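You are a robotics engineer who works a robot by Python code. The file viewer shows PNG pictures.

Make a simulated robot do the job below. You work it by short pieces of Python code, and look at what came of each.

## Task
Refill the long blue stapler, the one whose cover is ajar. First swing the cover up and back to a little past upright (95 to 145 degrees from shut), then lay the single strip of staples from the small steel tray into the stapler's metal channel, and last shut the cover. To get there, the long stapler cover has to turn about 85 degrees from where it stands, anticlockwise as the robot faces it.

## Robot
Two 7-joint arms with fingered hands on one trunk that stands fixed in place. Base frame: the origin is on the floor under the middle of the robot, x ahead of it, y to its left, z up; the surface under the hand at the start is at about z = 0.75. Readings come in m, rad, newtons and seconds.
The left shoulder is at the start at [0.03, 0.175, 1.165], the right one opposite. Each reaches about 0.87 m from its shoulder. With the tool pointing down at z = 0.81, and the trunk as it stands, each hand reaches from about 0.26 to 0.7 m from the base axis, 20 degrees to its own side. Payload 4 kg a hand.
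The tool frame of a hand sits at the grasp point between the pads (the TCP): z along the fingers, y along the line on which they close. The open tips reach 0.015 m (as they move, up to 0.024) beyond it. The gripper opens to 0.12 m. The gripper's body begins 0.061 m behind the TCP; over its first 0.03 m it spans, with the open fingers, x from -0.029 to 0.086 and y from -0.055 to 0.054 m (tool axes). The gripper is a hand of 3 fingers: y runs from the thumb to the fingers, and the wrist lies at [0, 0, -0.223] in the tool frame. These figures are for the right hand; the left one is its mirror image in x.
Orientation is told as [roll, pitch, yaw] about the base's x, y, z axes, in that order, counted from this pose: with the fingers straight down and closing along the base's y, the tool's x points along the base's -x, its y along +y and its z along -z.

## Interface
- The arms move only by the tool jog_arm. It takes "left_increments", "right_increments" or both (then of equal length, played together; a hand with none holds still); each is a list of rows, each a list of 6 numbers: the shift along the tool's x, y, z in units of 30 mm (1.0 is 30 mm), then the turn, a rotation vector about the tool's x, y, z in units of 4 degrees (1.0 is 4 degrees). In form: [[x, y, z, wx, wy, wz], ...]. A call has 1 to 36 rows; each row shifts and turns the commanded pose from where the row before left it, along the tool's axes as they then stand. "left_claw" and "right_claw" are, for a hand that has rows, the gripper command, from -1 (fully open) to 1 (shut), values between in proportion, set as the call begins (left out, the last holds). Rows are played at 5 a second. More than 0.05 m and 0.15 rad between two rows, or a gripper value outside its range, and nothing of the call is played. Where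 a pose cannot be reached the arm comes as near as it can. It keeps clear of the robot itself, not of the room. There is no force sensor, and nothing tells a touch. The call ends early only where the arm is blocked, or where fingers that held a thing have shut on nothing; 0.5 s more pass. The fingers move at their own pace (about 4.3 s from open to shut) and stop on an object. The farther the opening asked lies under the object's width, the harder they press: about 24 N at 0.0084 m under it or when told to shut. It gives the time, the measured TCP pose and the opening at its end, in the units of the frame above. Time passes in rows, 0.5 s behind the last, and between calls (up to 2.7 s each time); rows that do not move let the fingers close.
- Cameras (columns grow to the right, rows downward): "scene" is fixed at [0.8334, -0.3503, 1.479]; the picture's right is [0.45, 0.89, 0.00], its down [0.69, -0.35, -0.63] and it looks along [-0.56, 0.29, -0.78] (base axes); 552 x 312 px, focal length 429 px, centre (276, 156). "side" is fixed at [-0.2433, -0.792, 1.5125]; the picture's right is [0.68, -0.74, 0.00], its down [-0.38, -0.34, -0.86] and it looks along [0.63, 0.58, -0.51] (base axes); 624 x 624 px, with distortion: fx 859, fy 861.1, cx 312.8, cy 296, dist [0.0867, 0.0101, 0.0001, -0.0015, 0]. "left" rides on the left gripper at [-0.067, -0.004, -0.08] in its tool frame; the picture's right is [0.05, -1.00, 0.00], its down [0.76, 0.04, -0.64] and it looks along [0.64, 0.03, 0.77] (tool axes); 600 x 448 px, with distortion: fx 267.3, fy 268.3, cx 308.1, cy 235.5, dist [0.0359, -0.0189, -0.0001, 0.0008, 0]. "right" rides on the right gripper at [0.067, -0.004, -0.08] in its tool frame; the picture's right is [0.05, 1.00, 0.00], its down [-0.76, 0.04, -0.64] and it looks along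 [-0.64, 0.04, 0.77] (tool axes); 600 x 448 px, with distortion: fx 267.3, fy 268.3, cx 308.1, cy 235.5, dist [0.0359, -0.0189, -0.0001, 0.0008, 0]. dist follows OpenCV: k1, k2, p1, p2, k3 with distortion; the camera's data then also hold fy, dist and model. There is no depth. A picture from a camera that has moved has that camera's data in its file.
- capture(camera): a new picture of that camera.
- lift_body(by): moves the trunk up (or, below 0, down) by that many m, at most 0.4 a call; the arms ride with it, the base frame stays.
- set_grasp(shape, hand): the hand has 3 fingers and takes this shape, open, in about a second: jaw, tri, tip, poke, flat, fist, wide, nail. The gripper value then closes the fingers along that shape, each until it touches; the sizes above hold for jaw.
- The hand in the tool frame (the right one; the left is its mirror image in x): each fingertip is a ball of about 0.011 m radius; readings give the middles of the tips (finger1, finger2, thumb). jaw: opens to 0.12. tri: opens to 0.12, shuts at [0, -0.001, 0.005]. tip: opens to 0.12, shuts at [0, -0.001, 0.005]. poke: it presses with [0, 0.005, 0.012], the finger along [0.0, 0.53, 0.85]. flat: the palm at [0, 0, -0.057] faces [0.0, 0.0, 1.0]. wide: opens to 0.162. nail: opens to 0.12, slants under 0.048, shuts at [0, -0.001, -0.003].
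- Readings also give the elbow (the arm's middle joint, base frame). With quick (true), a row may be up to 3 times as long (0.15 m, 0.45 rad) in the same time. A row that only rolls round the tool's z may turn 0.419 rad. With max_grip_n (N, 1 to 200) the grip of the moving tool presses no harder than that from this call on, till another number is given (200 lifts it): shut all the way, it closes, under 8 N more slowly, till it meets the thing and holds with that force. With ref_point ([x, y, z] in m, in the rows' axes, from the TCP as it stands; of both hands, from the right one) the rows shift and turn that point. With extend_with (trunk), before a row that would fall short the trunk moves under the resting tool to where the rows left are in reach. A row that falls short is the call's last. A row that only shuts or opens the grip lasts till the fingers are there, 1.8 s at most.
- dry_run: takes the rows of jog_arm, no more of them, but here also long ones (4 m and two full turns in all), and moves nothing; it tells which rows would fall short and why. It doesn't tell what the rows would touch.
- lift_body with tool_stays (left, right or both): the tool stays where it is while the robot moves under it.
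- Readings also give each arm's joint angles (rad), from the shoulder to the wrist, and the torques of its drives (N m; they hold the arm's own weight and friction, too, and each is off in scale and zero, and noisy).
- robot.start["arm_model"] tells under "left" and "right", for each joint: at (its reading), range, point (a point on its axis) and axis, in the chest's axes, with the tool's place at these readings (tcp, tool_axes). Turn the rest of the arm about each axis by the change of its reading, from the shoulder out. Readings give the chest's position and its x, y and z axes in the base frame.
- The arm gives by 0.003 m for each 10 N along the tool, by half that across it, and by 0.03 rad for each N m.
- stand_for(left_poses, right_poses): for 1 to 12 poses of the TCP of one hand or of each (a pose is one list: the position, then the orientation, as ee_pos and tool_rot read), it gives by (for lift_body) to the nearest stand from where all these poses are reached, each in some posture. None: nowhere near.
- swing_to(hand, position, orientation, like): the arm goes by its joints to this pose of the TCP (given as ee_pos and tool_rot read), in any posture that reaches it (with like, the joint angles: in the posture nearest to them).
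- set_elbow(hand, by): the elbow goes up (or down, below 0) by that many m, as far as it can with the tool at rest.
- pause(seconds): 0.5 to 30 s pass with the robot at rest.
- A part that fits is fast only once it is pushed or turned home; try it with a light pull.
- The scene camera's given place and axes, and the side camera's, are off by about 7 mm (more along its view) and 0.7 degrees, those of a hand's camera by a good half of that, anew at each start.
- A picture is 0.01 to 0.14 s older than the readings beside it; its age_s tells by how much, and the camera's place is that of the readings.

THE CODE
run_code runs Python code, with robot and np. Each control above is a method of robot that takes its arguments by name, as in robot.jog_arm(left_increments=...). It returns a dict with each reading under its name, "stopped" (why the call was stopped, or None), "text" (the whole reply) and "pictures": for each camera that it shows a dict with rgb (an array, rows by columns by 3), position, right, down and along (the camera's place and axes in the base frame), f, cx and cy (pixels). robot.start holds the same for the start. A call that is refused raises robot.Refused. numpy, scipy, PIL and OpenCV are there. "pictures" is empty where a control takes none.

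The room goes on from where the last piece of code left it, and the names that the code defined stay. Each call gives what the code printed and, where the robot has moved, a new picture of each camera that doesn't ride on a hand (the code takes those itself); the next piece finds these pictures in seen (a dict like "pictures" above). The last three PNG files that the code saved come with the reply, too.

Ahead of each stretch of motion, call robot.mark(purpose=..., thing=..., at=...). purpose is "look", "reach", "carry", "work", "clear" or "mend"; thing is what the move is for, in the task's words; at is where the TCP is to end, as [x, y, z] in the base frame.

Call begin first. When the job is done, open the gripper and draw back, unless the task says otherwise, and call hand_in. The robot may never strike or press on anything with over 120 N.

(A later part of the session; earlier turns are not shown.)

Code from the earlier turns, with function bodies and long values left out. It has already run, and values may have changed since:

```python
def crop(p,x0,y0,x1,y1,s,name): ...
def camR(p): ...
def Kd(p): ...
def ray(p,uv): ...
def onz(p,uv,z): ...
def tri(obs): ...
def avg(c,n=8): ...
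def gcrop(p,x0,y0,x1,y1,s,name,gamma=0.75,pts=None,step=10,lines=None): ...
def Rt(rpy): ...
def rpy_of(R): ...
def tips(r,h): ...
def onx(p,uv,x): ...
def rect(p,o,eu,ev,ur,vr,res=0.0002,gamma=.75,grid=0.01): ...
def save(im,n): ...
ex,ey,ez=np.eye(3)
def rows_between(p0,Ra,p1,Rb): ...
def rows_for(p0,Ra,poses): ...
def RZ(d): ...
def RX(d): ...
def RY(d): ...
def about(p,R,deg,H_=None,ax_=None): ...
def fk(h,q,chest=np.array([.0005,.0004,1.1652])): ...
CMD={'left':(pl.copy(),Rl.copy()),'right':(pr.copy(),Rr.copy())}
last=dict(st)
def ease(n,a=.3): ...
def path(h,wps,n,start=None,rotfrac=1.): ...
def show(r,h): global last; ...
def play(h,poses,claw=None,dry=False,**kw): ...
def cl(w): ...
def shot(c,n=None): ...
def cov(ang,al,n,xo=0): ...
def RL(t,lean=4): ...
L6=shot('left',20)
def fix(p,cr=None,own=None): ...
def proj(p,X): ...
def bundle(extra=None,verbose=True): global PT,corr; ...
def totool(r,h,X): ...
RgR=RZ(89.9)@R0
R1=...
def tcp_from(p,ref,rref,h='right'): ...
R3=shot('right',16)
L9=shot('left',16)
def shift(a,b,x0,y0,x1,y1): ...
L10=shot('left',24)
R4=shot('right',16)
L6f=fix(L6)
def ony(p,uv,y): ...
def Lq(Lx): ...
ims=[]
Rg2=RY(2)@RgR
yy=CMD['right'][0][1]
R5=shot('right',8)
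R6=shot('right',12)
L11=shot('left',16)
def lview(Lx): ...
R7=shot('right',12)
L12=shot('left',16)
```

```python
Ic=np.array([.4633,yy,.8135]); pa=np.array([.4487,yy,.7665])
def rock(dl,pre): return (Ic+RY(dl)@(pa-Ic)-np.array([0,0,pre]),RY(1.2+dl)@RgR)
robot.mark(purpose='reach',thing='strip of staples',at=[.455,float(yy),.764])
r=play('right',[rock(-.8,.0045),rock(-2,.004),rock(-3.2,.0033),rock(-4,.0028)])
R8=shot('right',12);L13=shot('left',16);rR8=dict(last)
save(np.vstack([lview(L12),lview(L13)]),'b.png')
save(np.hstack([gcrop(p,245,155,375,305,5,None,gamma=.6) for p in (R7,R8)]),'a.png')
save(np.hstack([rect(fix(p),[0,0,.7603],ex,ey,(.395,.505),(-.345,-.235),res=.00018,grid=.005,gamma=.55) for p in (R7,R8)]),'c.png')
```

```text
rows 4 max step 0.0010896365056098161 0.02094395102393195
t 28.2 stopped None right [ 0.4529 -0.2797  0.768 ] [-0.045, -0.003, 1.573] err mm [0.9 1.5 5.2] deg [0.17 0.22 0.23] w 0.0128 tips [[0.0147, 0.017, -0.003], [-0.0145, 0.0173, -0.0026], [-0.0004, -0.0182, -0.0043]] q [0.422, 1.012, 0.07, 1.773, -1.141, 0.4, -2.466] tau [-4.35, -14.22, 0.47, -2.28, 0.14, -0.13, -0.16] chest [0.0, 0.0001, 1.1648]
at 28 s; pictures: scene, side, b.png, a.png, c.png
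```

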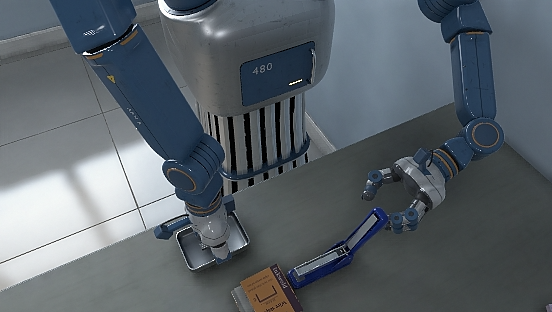

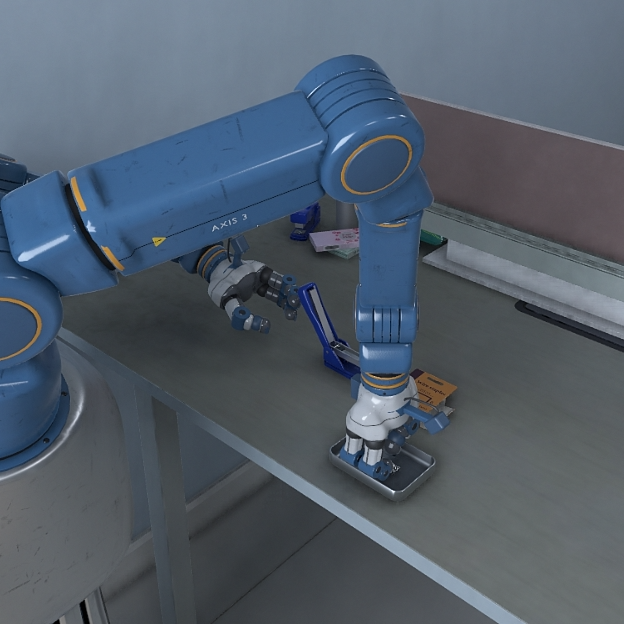

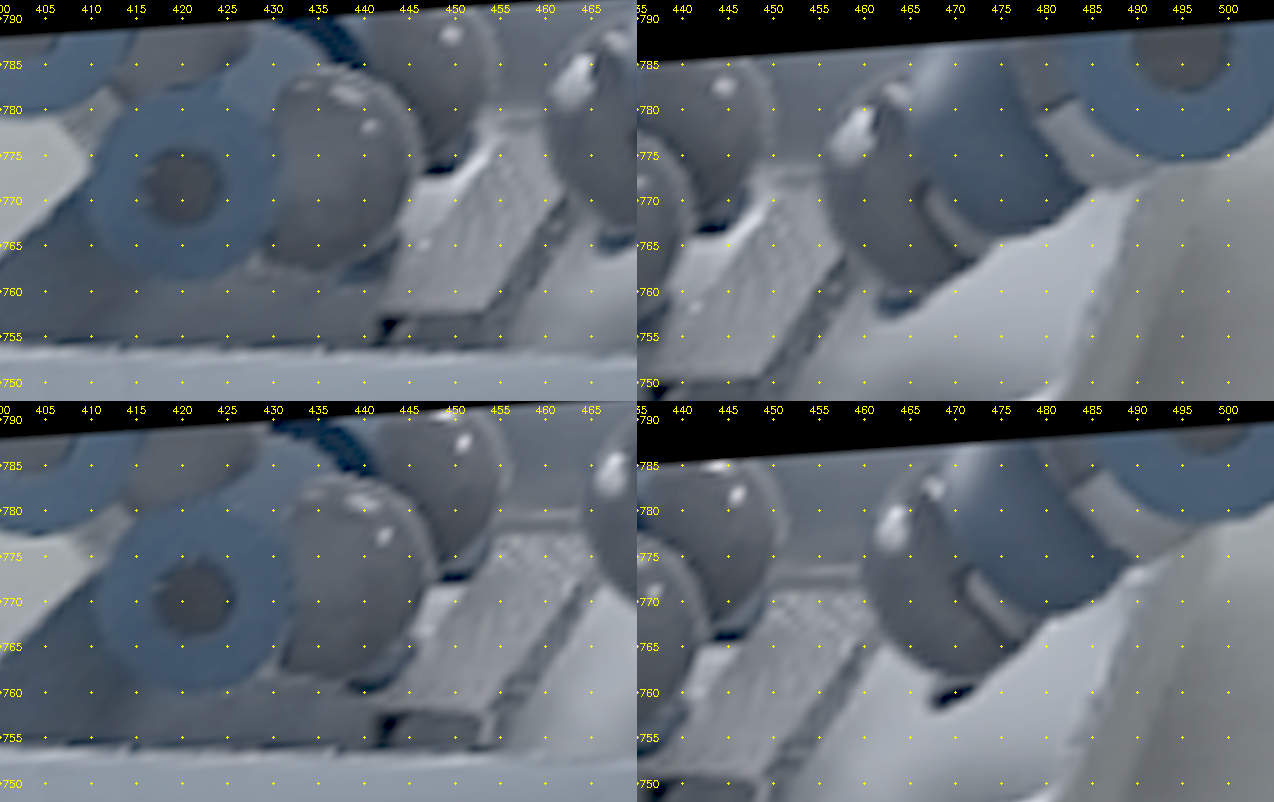

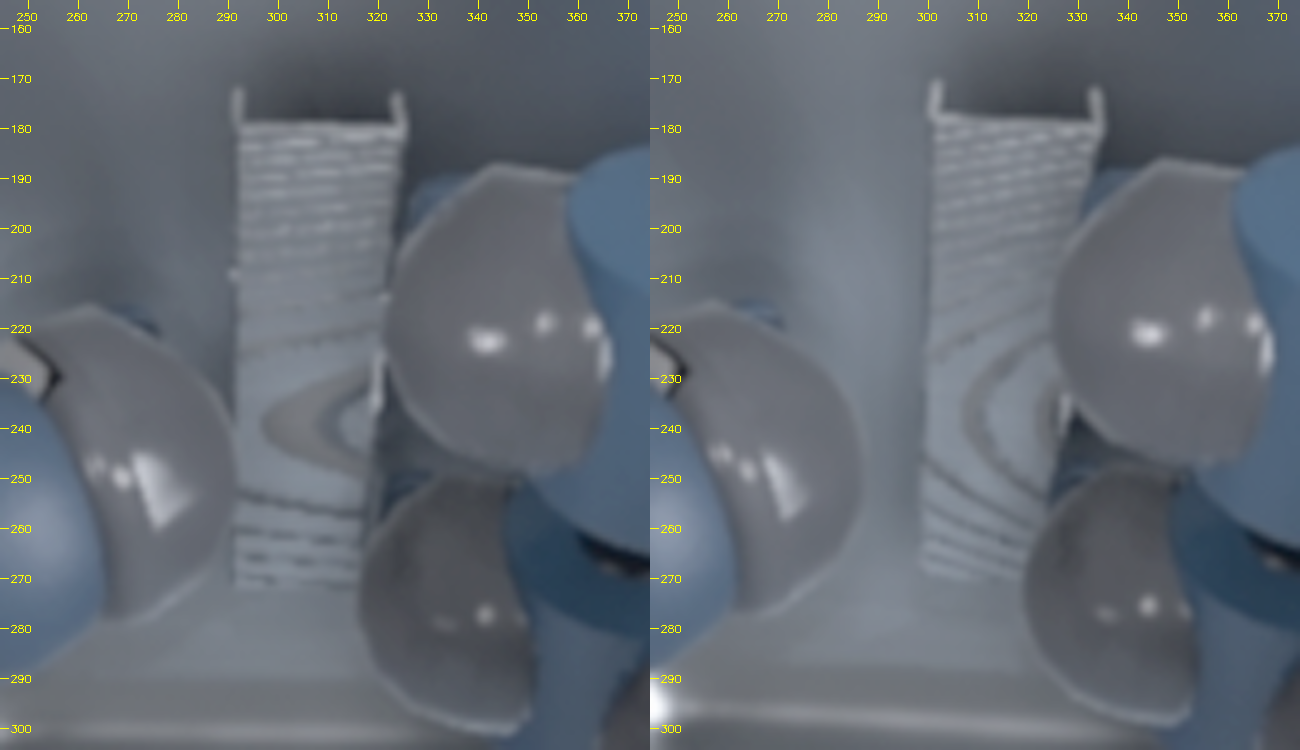

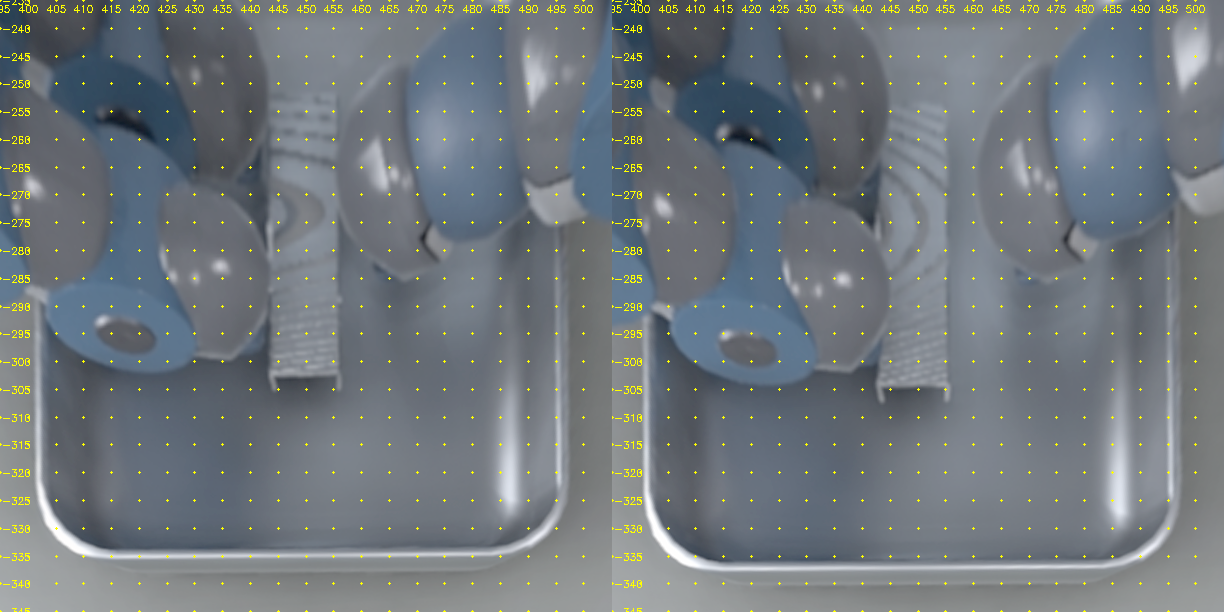

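```python
def PR(X,Z,al,y=None): return (np.array([X/1000,yy if y is None else y,Z/1000]),RY(al)@RgR)
robot.mark(purpose='mend',thing='strip of staples',at=[.459,float(yy),.768])
r=play('right',[PR(452.8,765.2,-3.8),PR(454.5,766,-5.3),PR(456.7,766.4,-6.9),PR(458.3,766.6,-7.9),PR(459,766.6,-8.3)])
R9=shot('right',12);L14=shot('left',16);rR9=dict(last)
save(np.vstack([lview(L13),lview(L14)]),'b.png')
save(np.hstack([gcrop(p,245,155,375,305,5,None,gamma=.6) for p in (R8,R9)]),'a.png')
save(np.hstack([rect(fix(p),[0,0,.7603],ex,ey,(.395,.505),(-.345,-.235),res=.00018,grid=.005,gamma=.55) for p in (R8,R9)]),'c.png')
```

```text
rows 5 max step 0.002529151596499643 0.02792526803190927
t 29.7 stopped None right [ 0.4583 -0.2807  0.7678] [-0.141, 0.0, 1.567] err mm [-0.7  0.5  1.2] deg [-0.01  0.22 -0.12] w 0.0115 tips [[0.0147, 0.017, -0.003], [-0.0145, 0.0173, -0.0026], [0.0007, -0.0176, -0.0035]] q [0.311, 0.997, -0.091, 1.831, -1.295, 0.206, -2.25] tau [-4.84, -19.07, 0.38, -3.71, 0.2, -0.21, -0.17] chest [-0.0005, -0.0003, 1.1662]
at 30 s; pictures: scene, side, b.png, a.png, c.png
```

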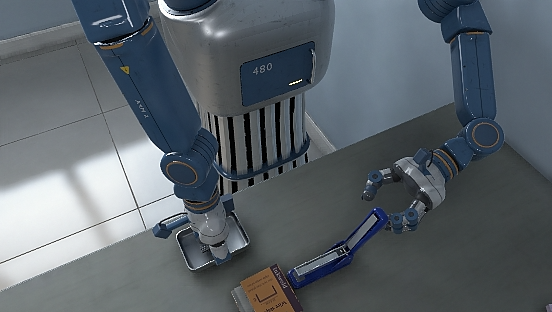

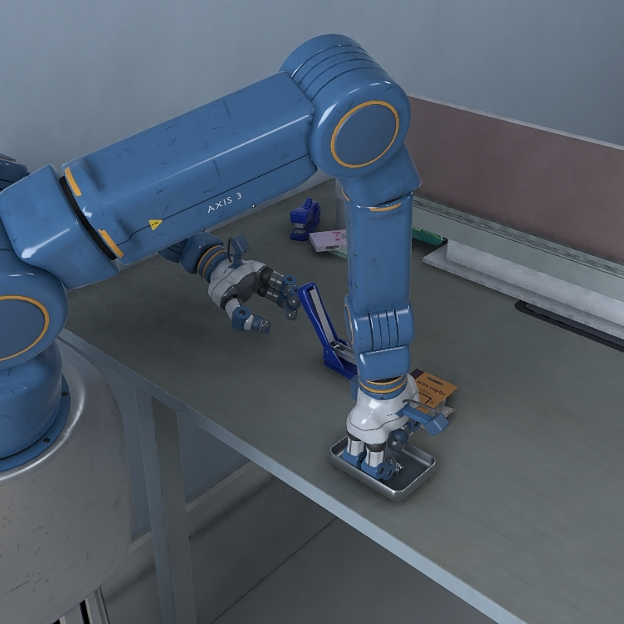

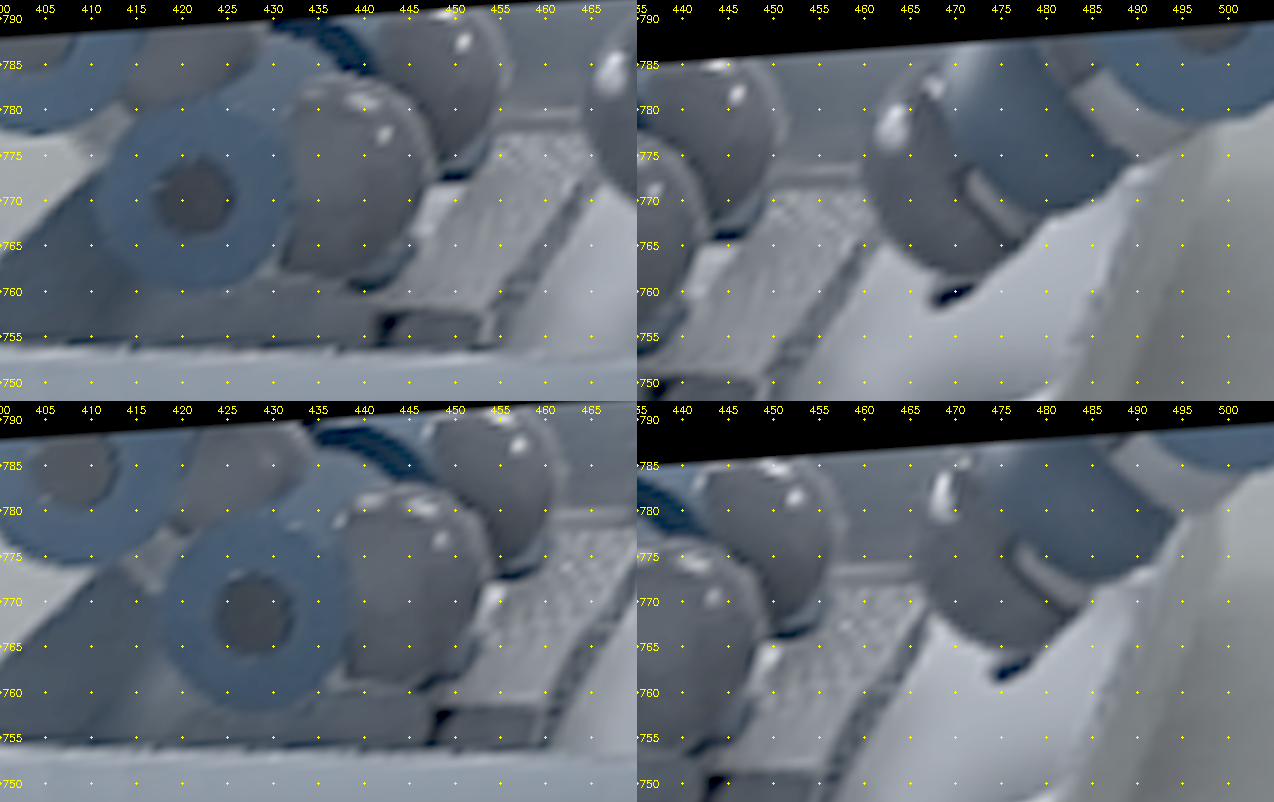

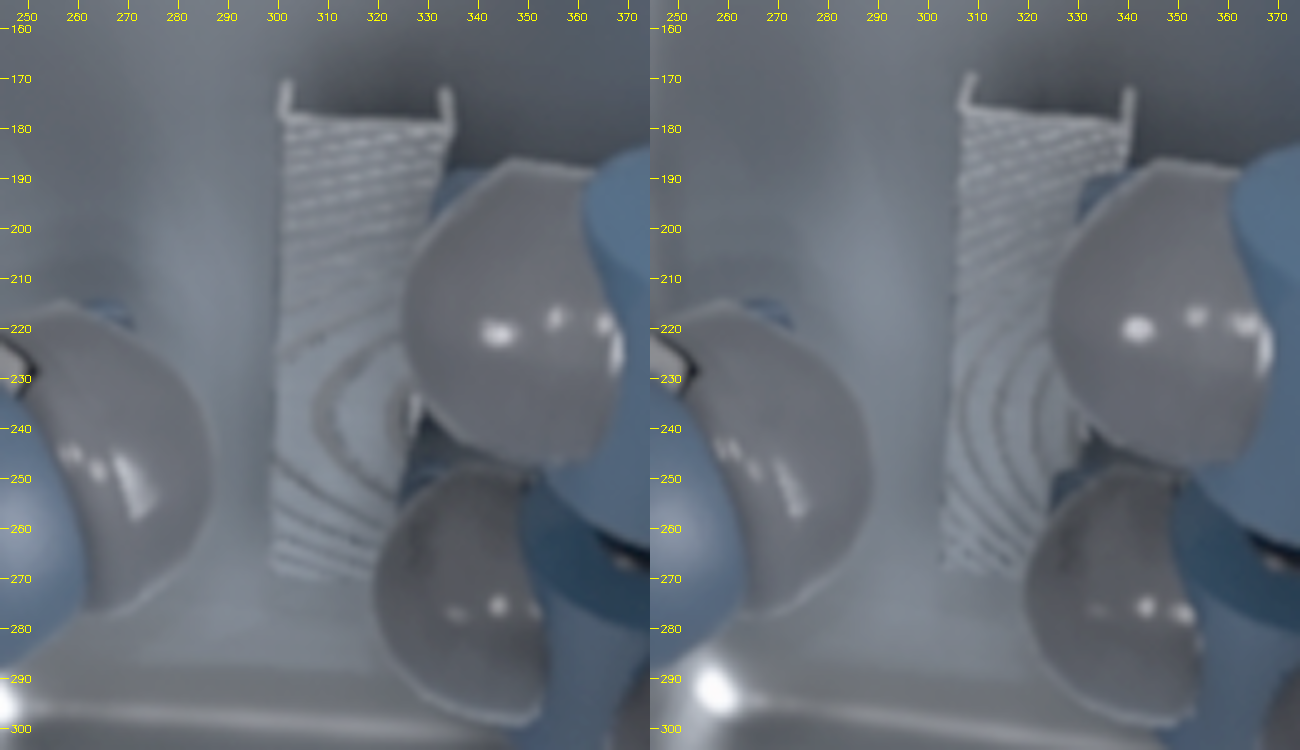

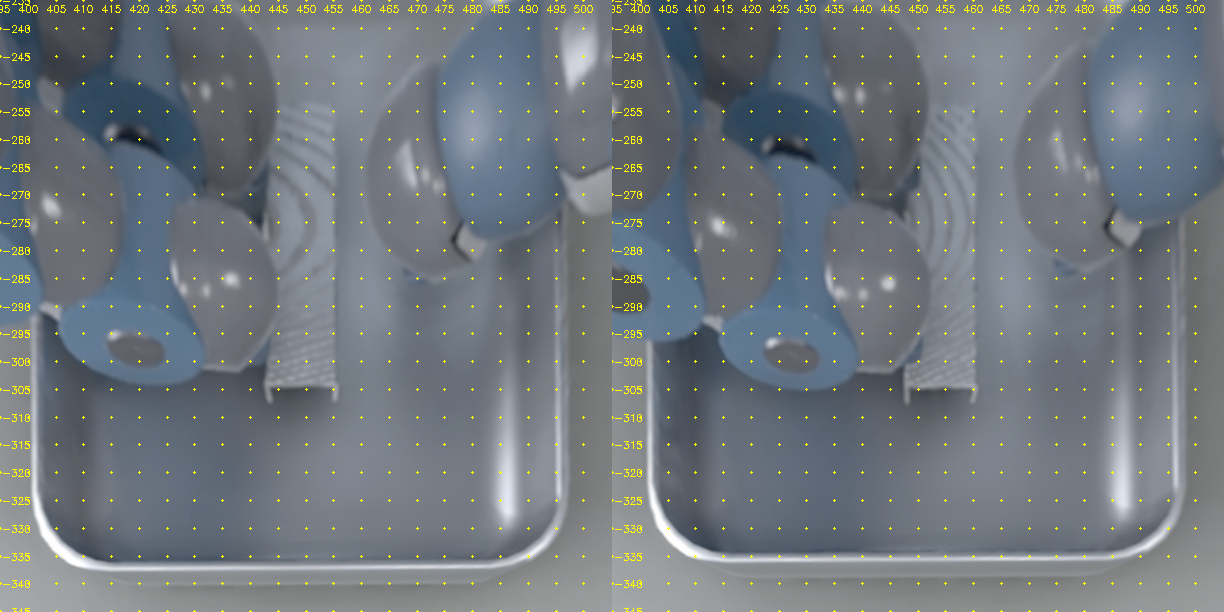

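```python
robot.mark(purpose='mend',thing='strip of staples',at=[.4518,float(yy),.764])
r=play('right',[PR(458.6,769.2,-8),PR(456.8,770.8,-6.6),PR(454,770.6,-4.7),PR(452.2,769.8,-3.5),PR(451.6,769,-3.1)],claw=cl(.008))
R10=shot('right',12);L15=shot('left',16);rR10=dict(last)
save(np.vstack([lview(L14),lview(L15)]),'b.png')
save(np.hstack([gcrop(p,245,155,375,305,5,None,gamma=.6) for p in (R9,R10)]),'a.png')
save(np.hstack([rect(fix(p),[0,0,.7603],ex,ey,(.425,.485),(-.315,-.245),res=.0001,grid=.005,gamma=.55) for p in (R9,R10)]),'c.png')
```

```text
rows 5 max step 0.0028071337695235996 0.033161255787892245
t 31.3 stopped None right [ 0.4514 -0.2796  0.77  ] [-0.056, 0.003, 1.571] err mm [-0.2  1.6  1. ] deg [-0.18 -0.11  0.11] w 0.0101 tips [[0.0152, 0.0141, -0.0032], [-0.0145, 0.0141, -0.0043], [0.0001, -0.0154, -0.0062]] q [0.407, 0.998, 0.049, 1.796, -1.166, 0.375, -2.431] tau [-5.66, -20.06, 1.64, -3.53, 0.12, -0.17, -0.15] chest [-0.0003, -0.0004, 1.1662]
at 31 s; pictures: scene, side, b.png, a.png, c.png
```

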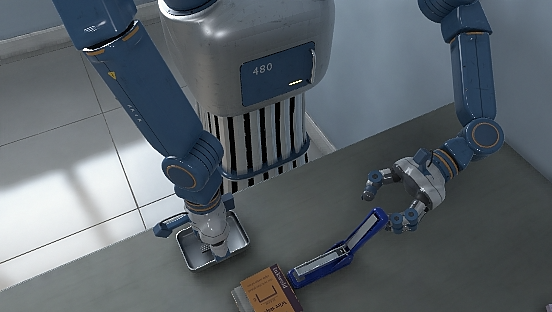

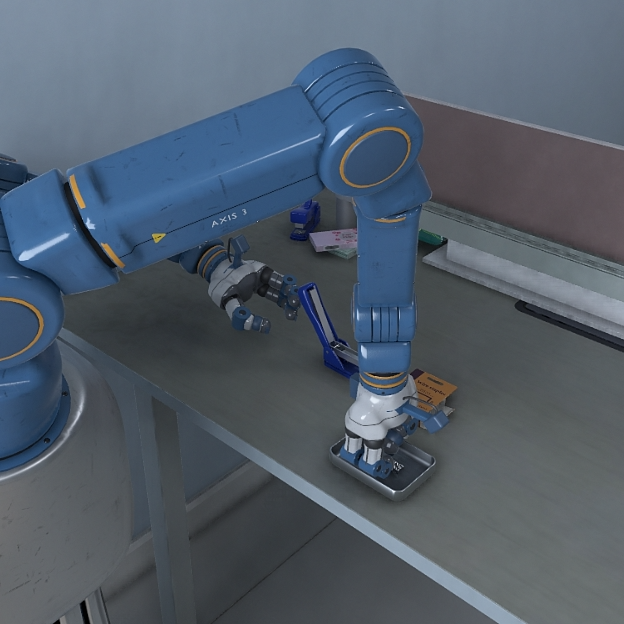

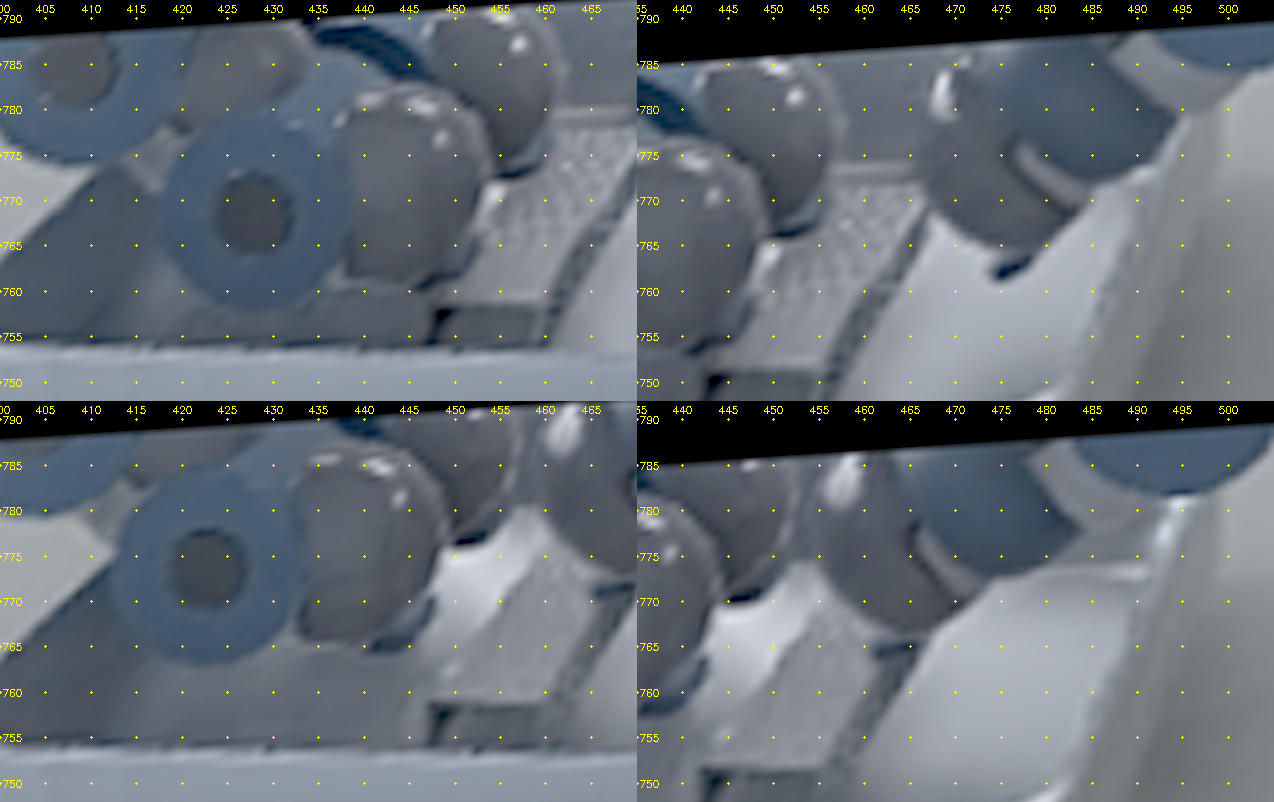

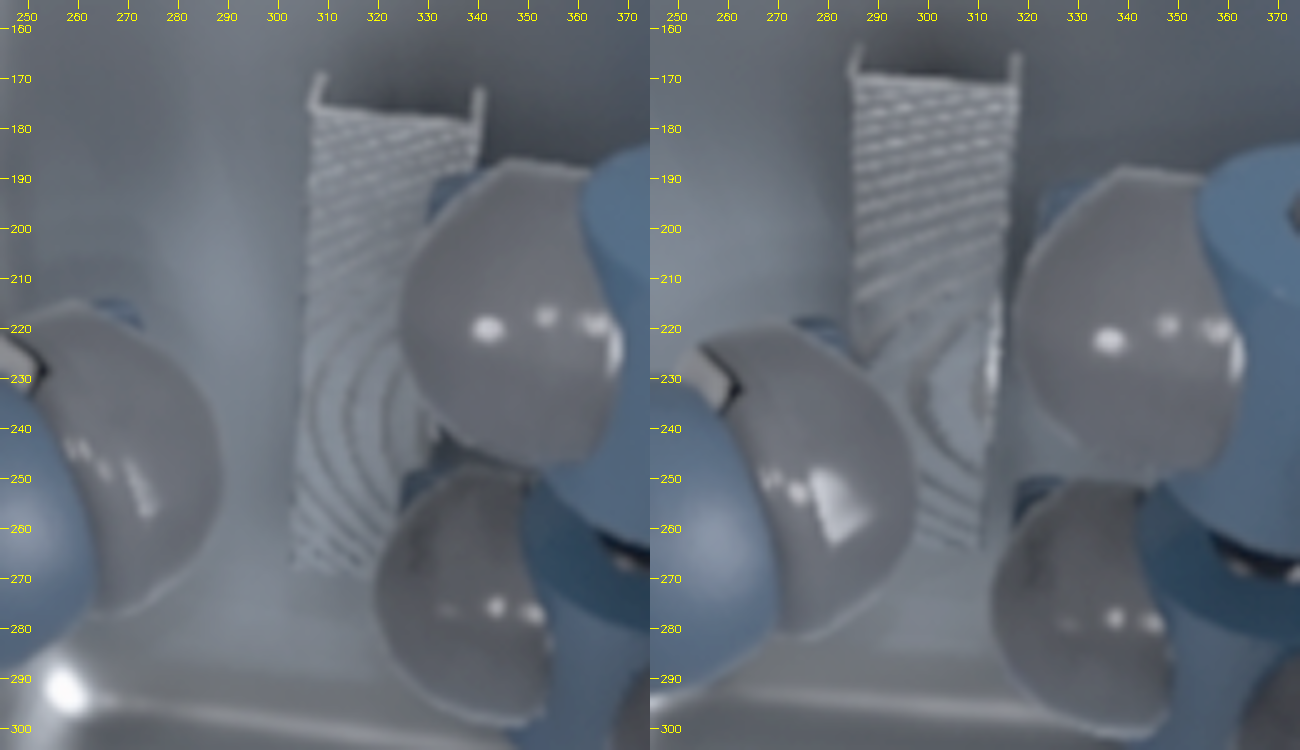

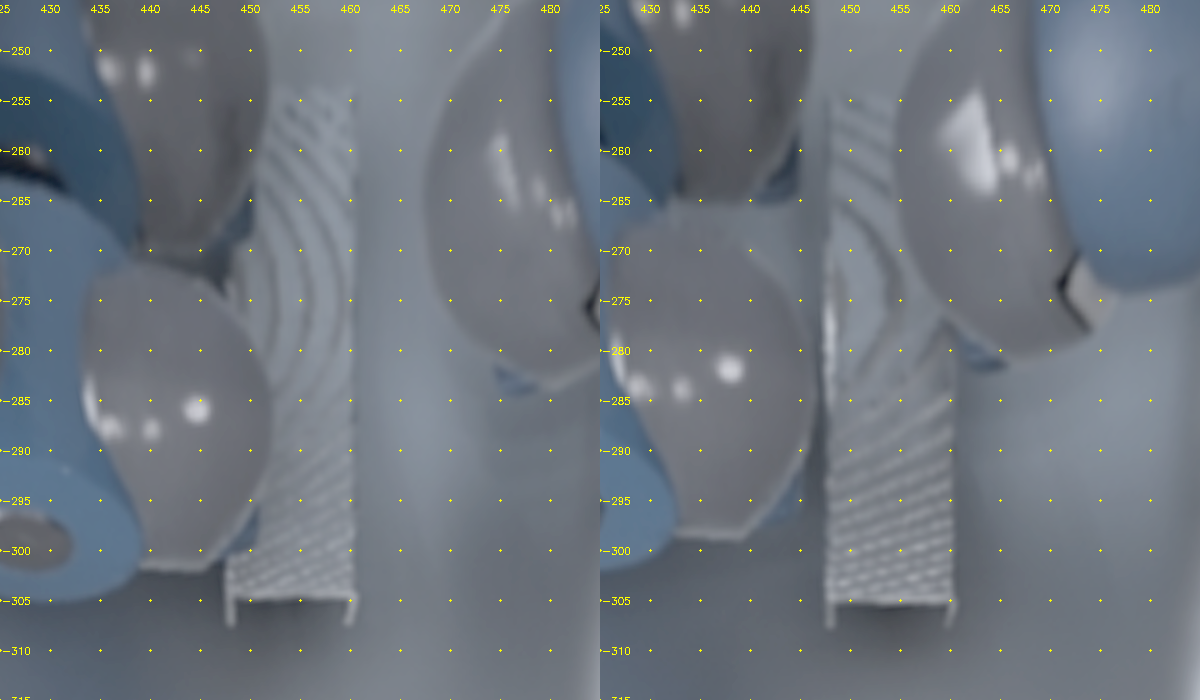

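```python
robot.mark(purpose='reach',thing='strip of staples',at=[.4532,float(yy),.764])
r=play('right',[PR(452.8,768.3,-3.1),PR(453.3,766.5,-3.1),PR(453.3,764.4,-3.1),PR(453.3,763.2,-3.1)])
R11=shot('right',12);L16=shot('left',16);rR11=dict(last)
save(np.vstack([lview(L15),lview(L16)]),'b.png')
save(np.hstack([gcrop(p,245,155,375,305,5,None,gamma=.6) for p in (R10,R11)]),'a.png')
save(np.hstack([rect(fix(p),[0,0,.7603],ex,ey,(.425,.485),(-.315,-.245),res=.0001,grid=.005,gamma=.55) for p in (R10,R11)]),'c.png')
```

```text
rows 4 max step 0.0020999999999999908 0.0
t 32.4 stopped None right [ 0.4536 -0.2798  0.7663] [-0.056, 0.003, 1.571] err mm [0.3 1.4 3.1] deg [-0.18 -0.11  0.11] w 0.0083 tips [[0.0145, 0.0141, -0.0031], [-0.0149, 0.0142, -0.0031], [-0.0003, -0.0155, -0.0042]] q [0.407, 1.014, 0.049, 1.78, -1.166, 0.375, -2.431] tau [-5.94, -19.24, 1.17, -3.39, 0.05, -0.33, -0.05] chest [-0.0006, -0.0002, 1.1662]
at 32 s; pictures: scene, side, b.png, a.png, c.png
```

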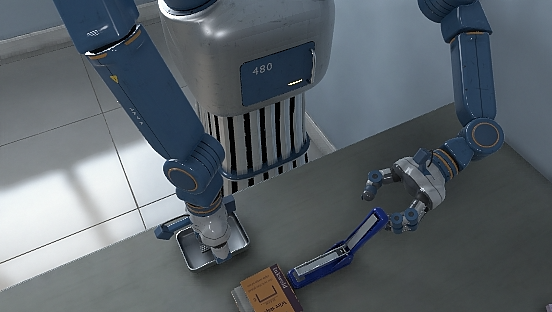

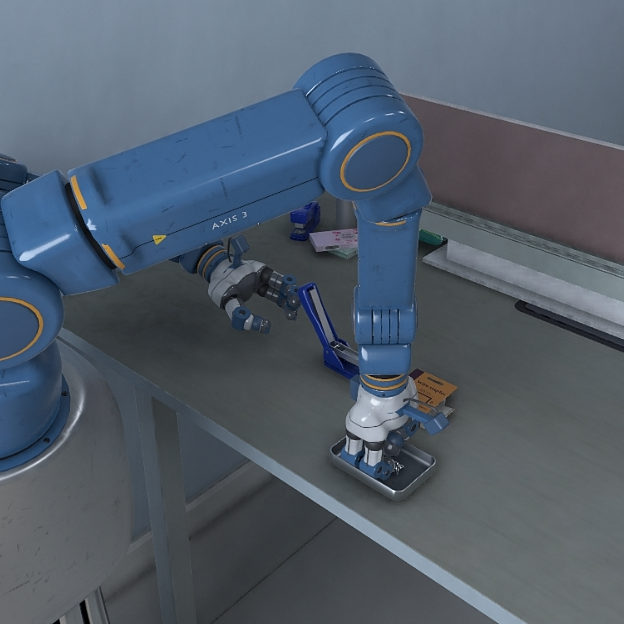

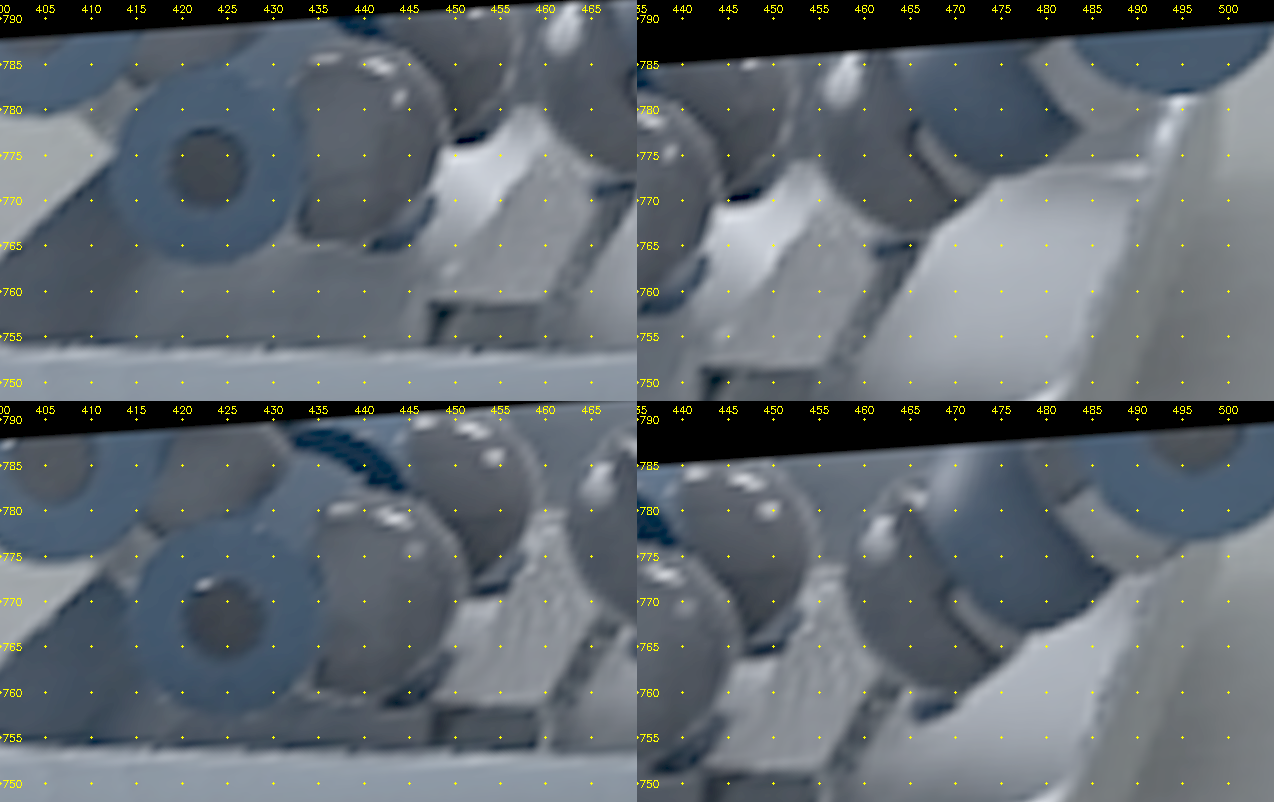

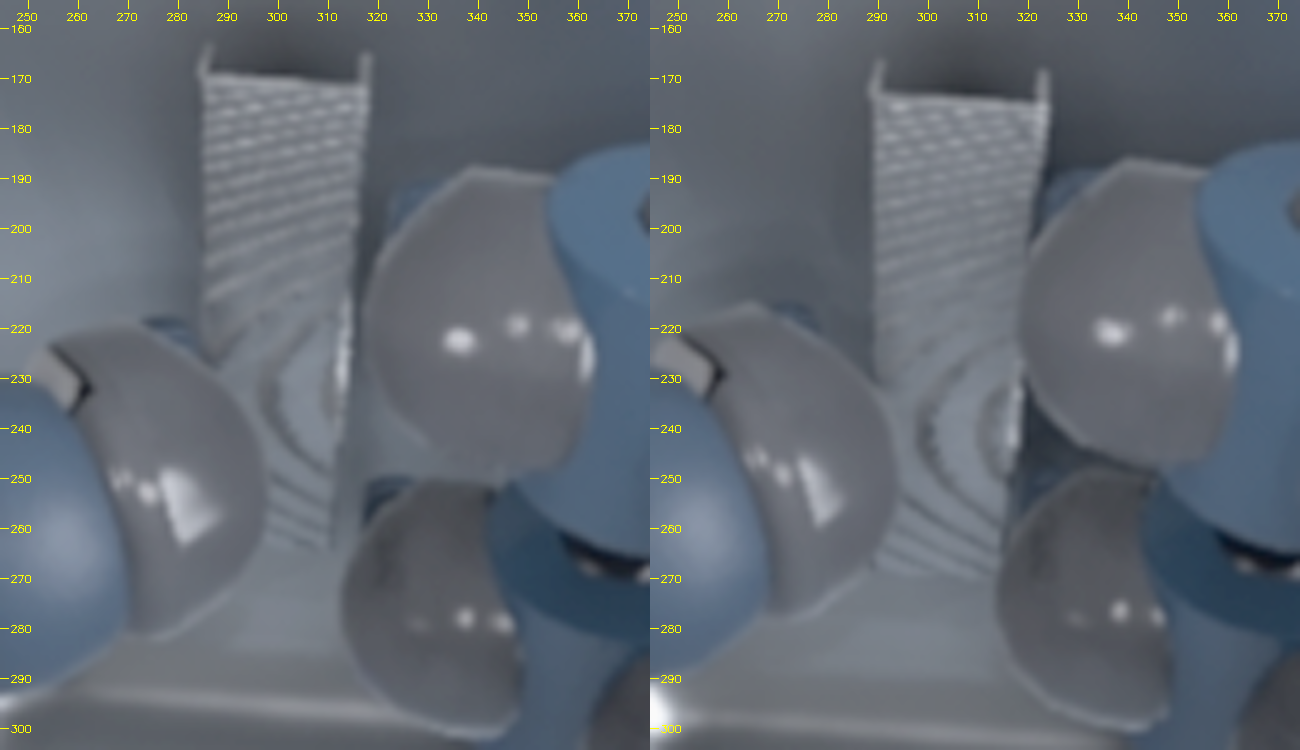

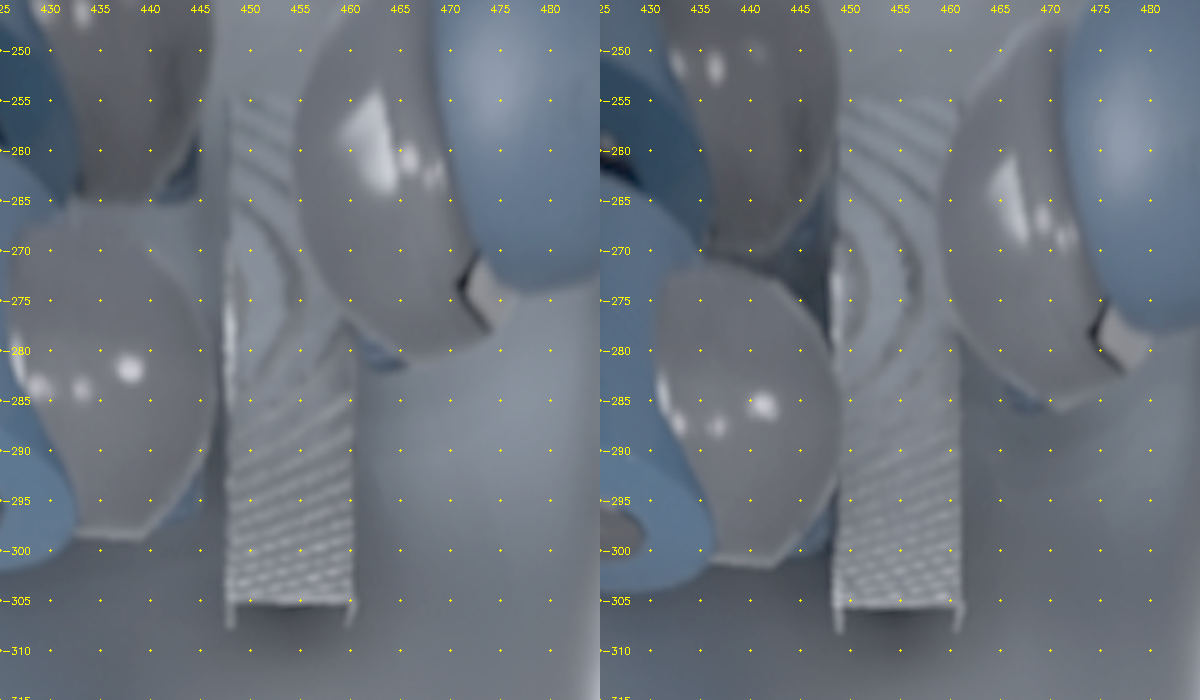

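```python
robot.mark(purpose='reach',thing='strip of staples',at=[.4532,float(yy),.764])
r=play('right',[CMD['right']],claw=1,max_grip_n=5)
R12=shot('right',12);L17=shot('left',16);rR12=dict(last)
save(np.vstack([lview(L16),lview(L17)]),'b.png')
save(np.hstack([gcrop(p,245,155,375,305,5,None,gamma=.6) for p in (R11,R12)]),'a.png')
```

```text
rows 1 max step 0.0 0.0
t 33.4 stopped None right [ 0.4535 -0.2798  0.7666] [-0.056, 0.004, 1.571] err mm [0.2 1.4 3.4] deg [-0.23 -0.11  0.11] w 0.0014 tips [[0.0154, 0.0107, -0.0011], [-0.0154, 0.0108, -0.0019], [-0.0009, -0.0136, -0.0042]] q [0.407, 1.012, 0.049, 1.78, -1.166, 0.375, -2.431] tau [-5.22, -18.41, 0.98, -4.02, 0.05, -0.31, -0.15] chest [-0.0006, -0.0002, 1.1661]
at 33 s; pictures: scene, side, b.png, a.png
```

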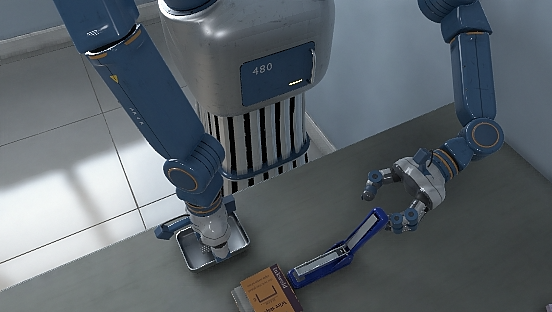

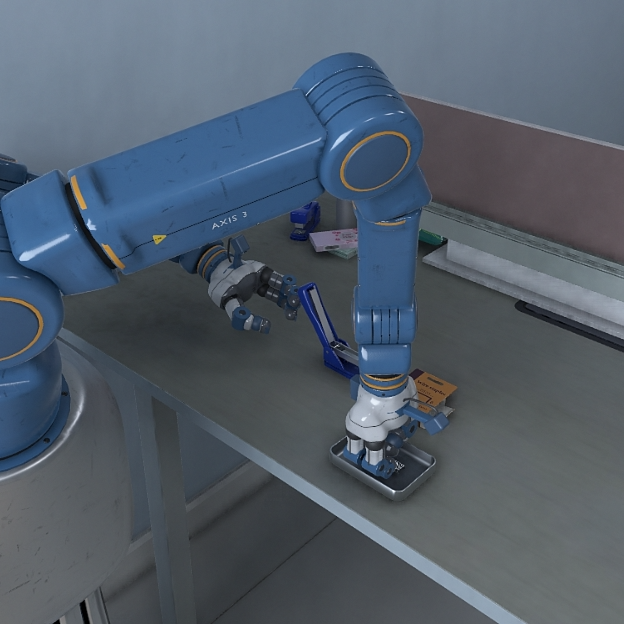

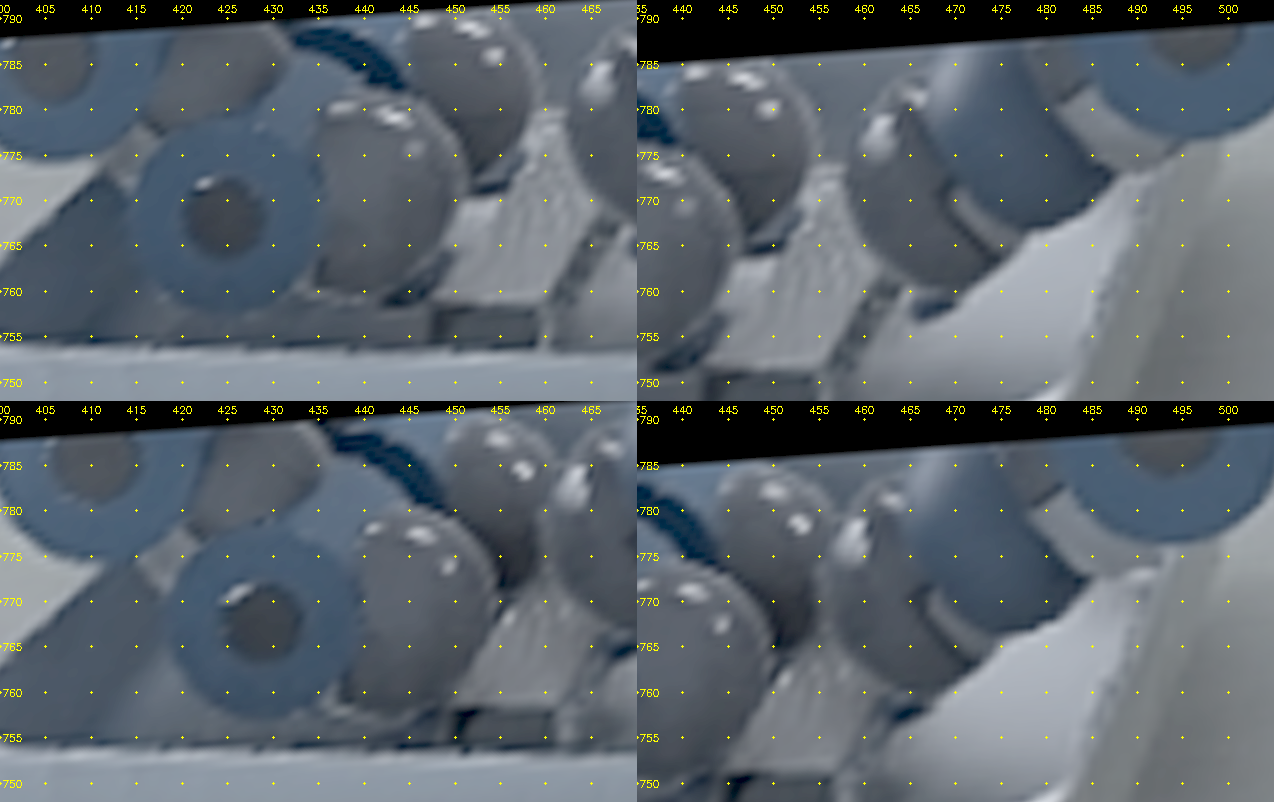

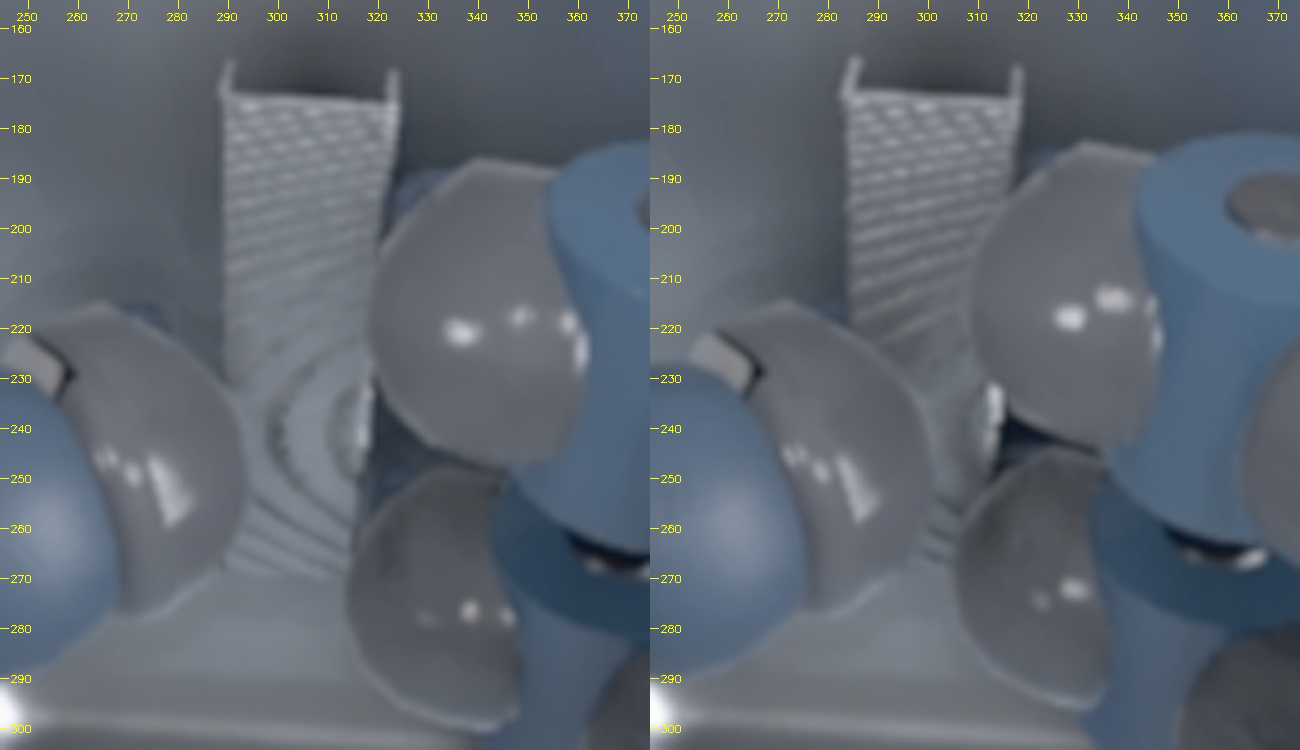

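```python
robot.mark(purpose='carry',thing='strip of staples',at=[.4533,float(yy),.80])
r=play('right',[PR(453.3,z,-3.1) for z in (766,771,778,786,793,798,800)])
R13=shot('right',16);D13=shot('side');L18=shot('left',8);rR13=dict(last)
save(np.hstack([gcrop(p,245,155,375,305,5,None,gamma=.6) for p in (R12,R13)]),'a.png')
gcrop(D13,310,370,470,510,6,'b.png')
gcrop(L18,360,0,480,75,7,'c.png')
```

```text
rows 7 max step 0.008000000000000007 0.0
t 35.2 stopped None right [ 0.4535 -0.2785  0.8013] [-0.056, 0.003, 1.571] err mm [0.2 2.7 1.3] deg [-0.18 -0.11  0.11] w 0.0024 tips [[0.0154, 0.0107, -0.0011], [-0.0154, 0.0108, -0.0019], [0.0001, -0.0133, -0.0054]] q [0.419, 0.92, 0.098, 1.838, -1.119, 0.429, -2.475] tau [-6.02, -20.96, 1.59, -3.64, 0.07, -0.25, -0.07] chest [-0.0002, -0.0003, 1.1662]
at 35 s; pictures: scene, side, a.png, b.png, c.png
```

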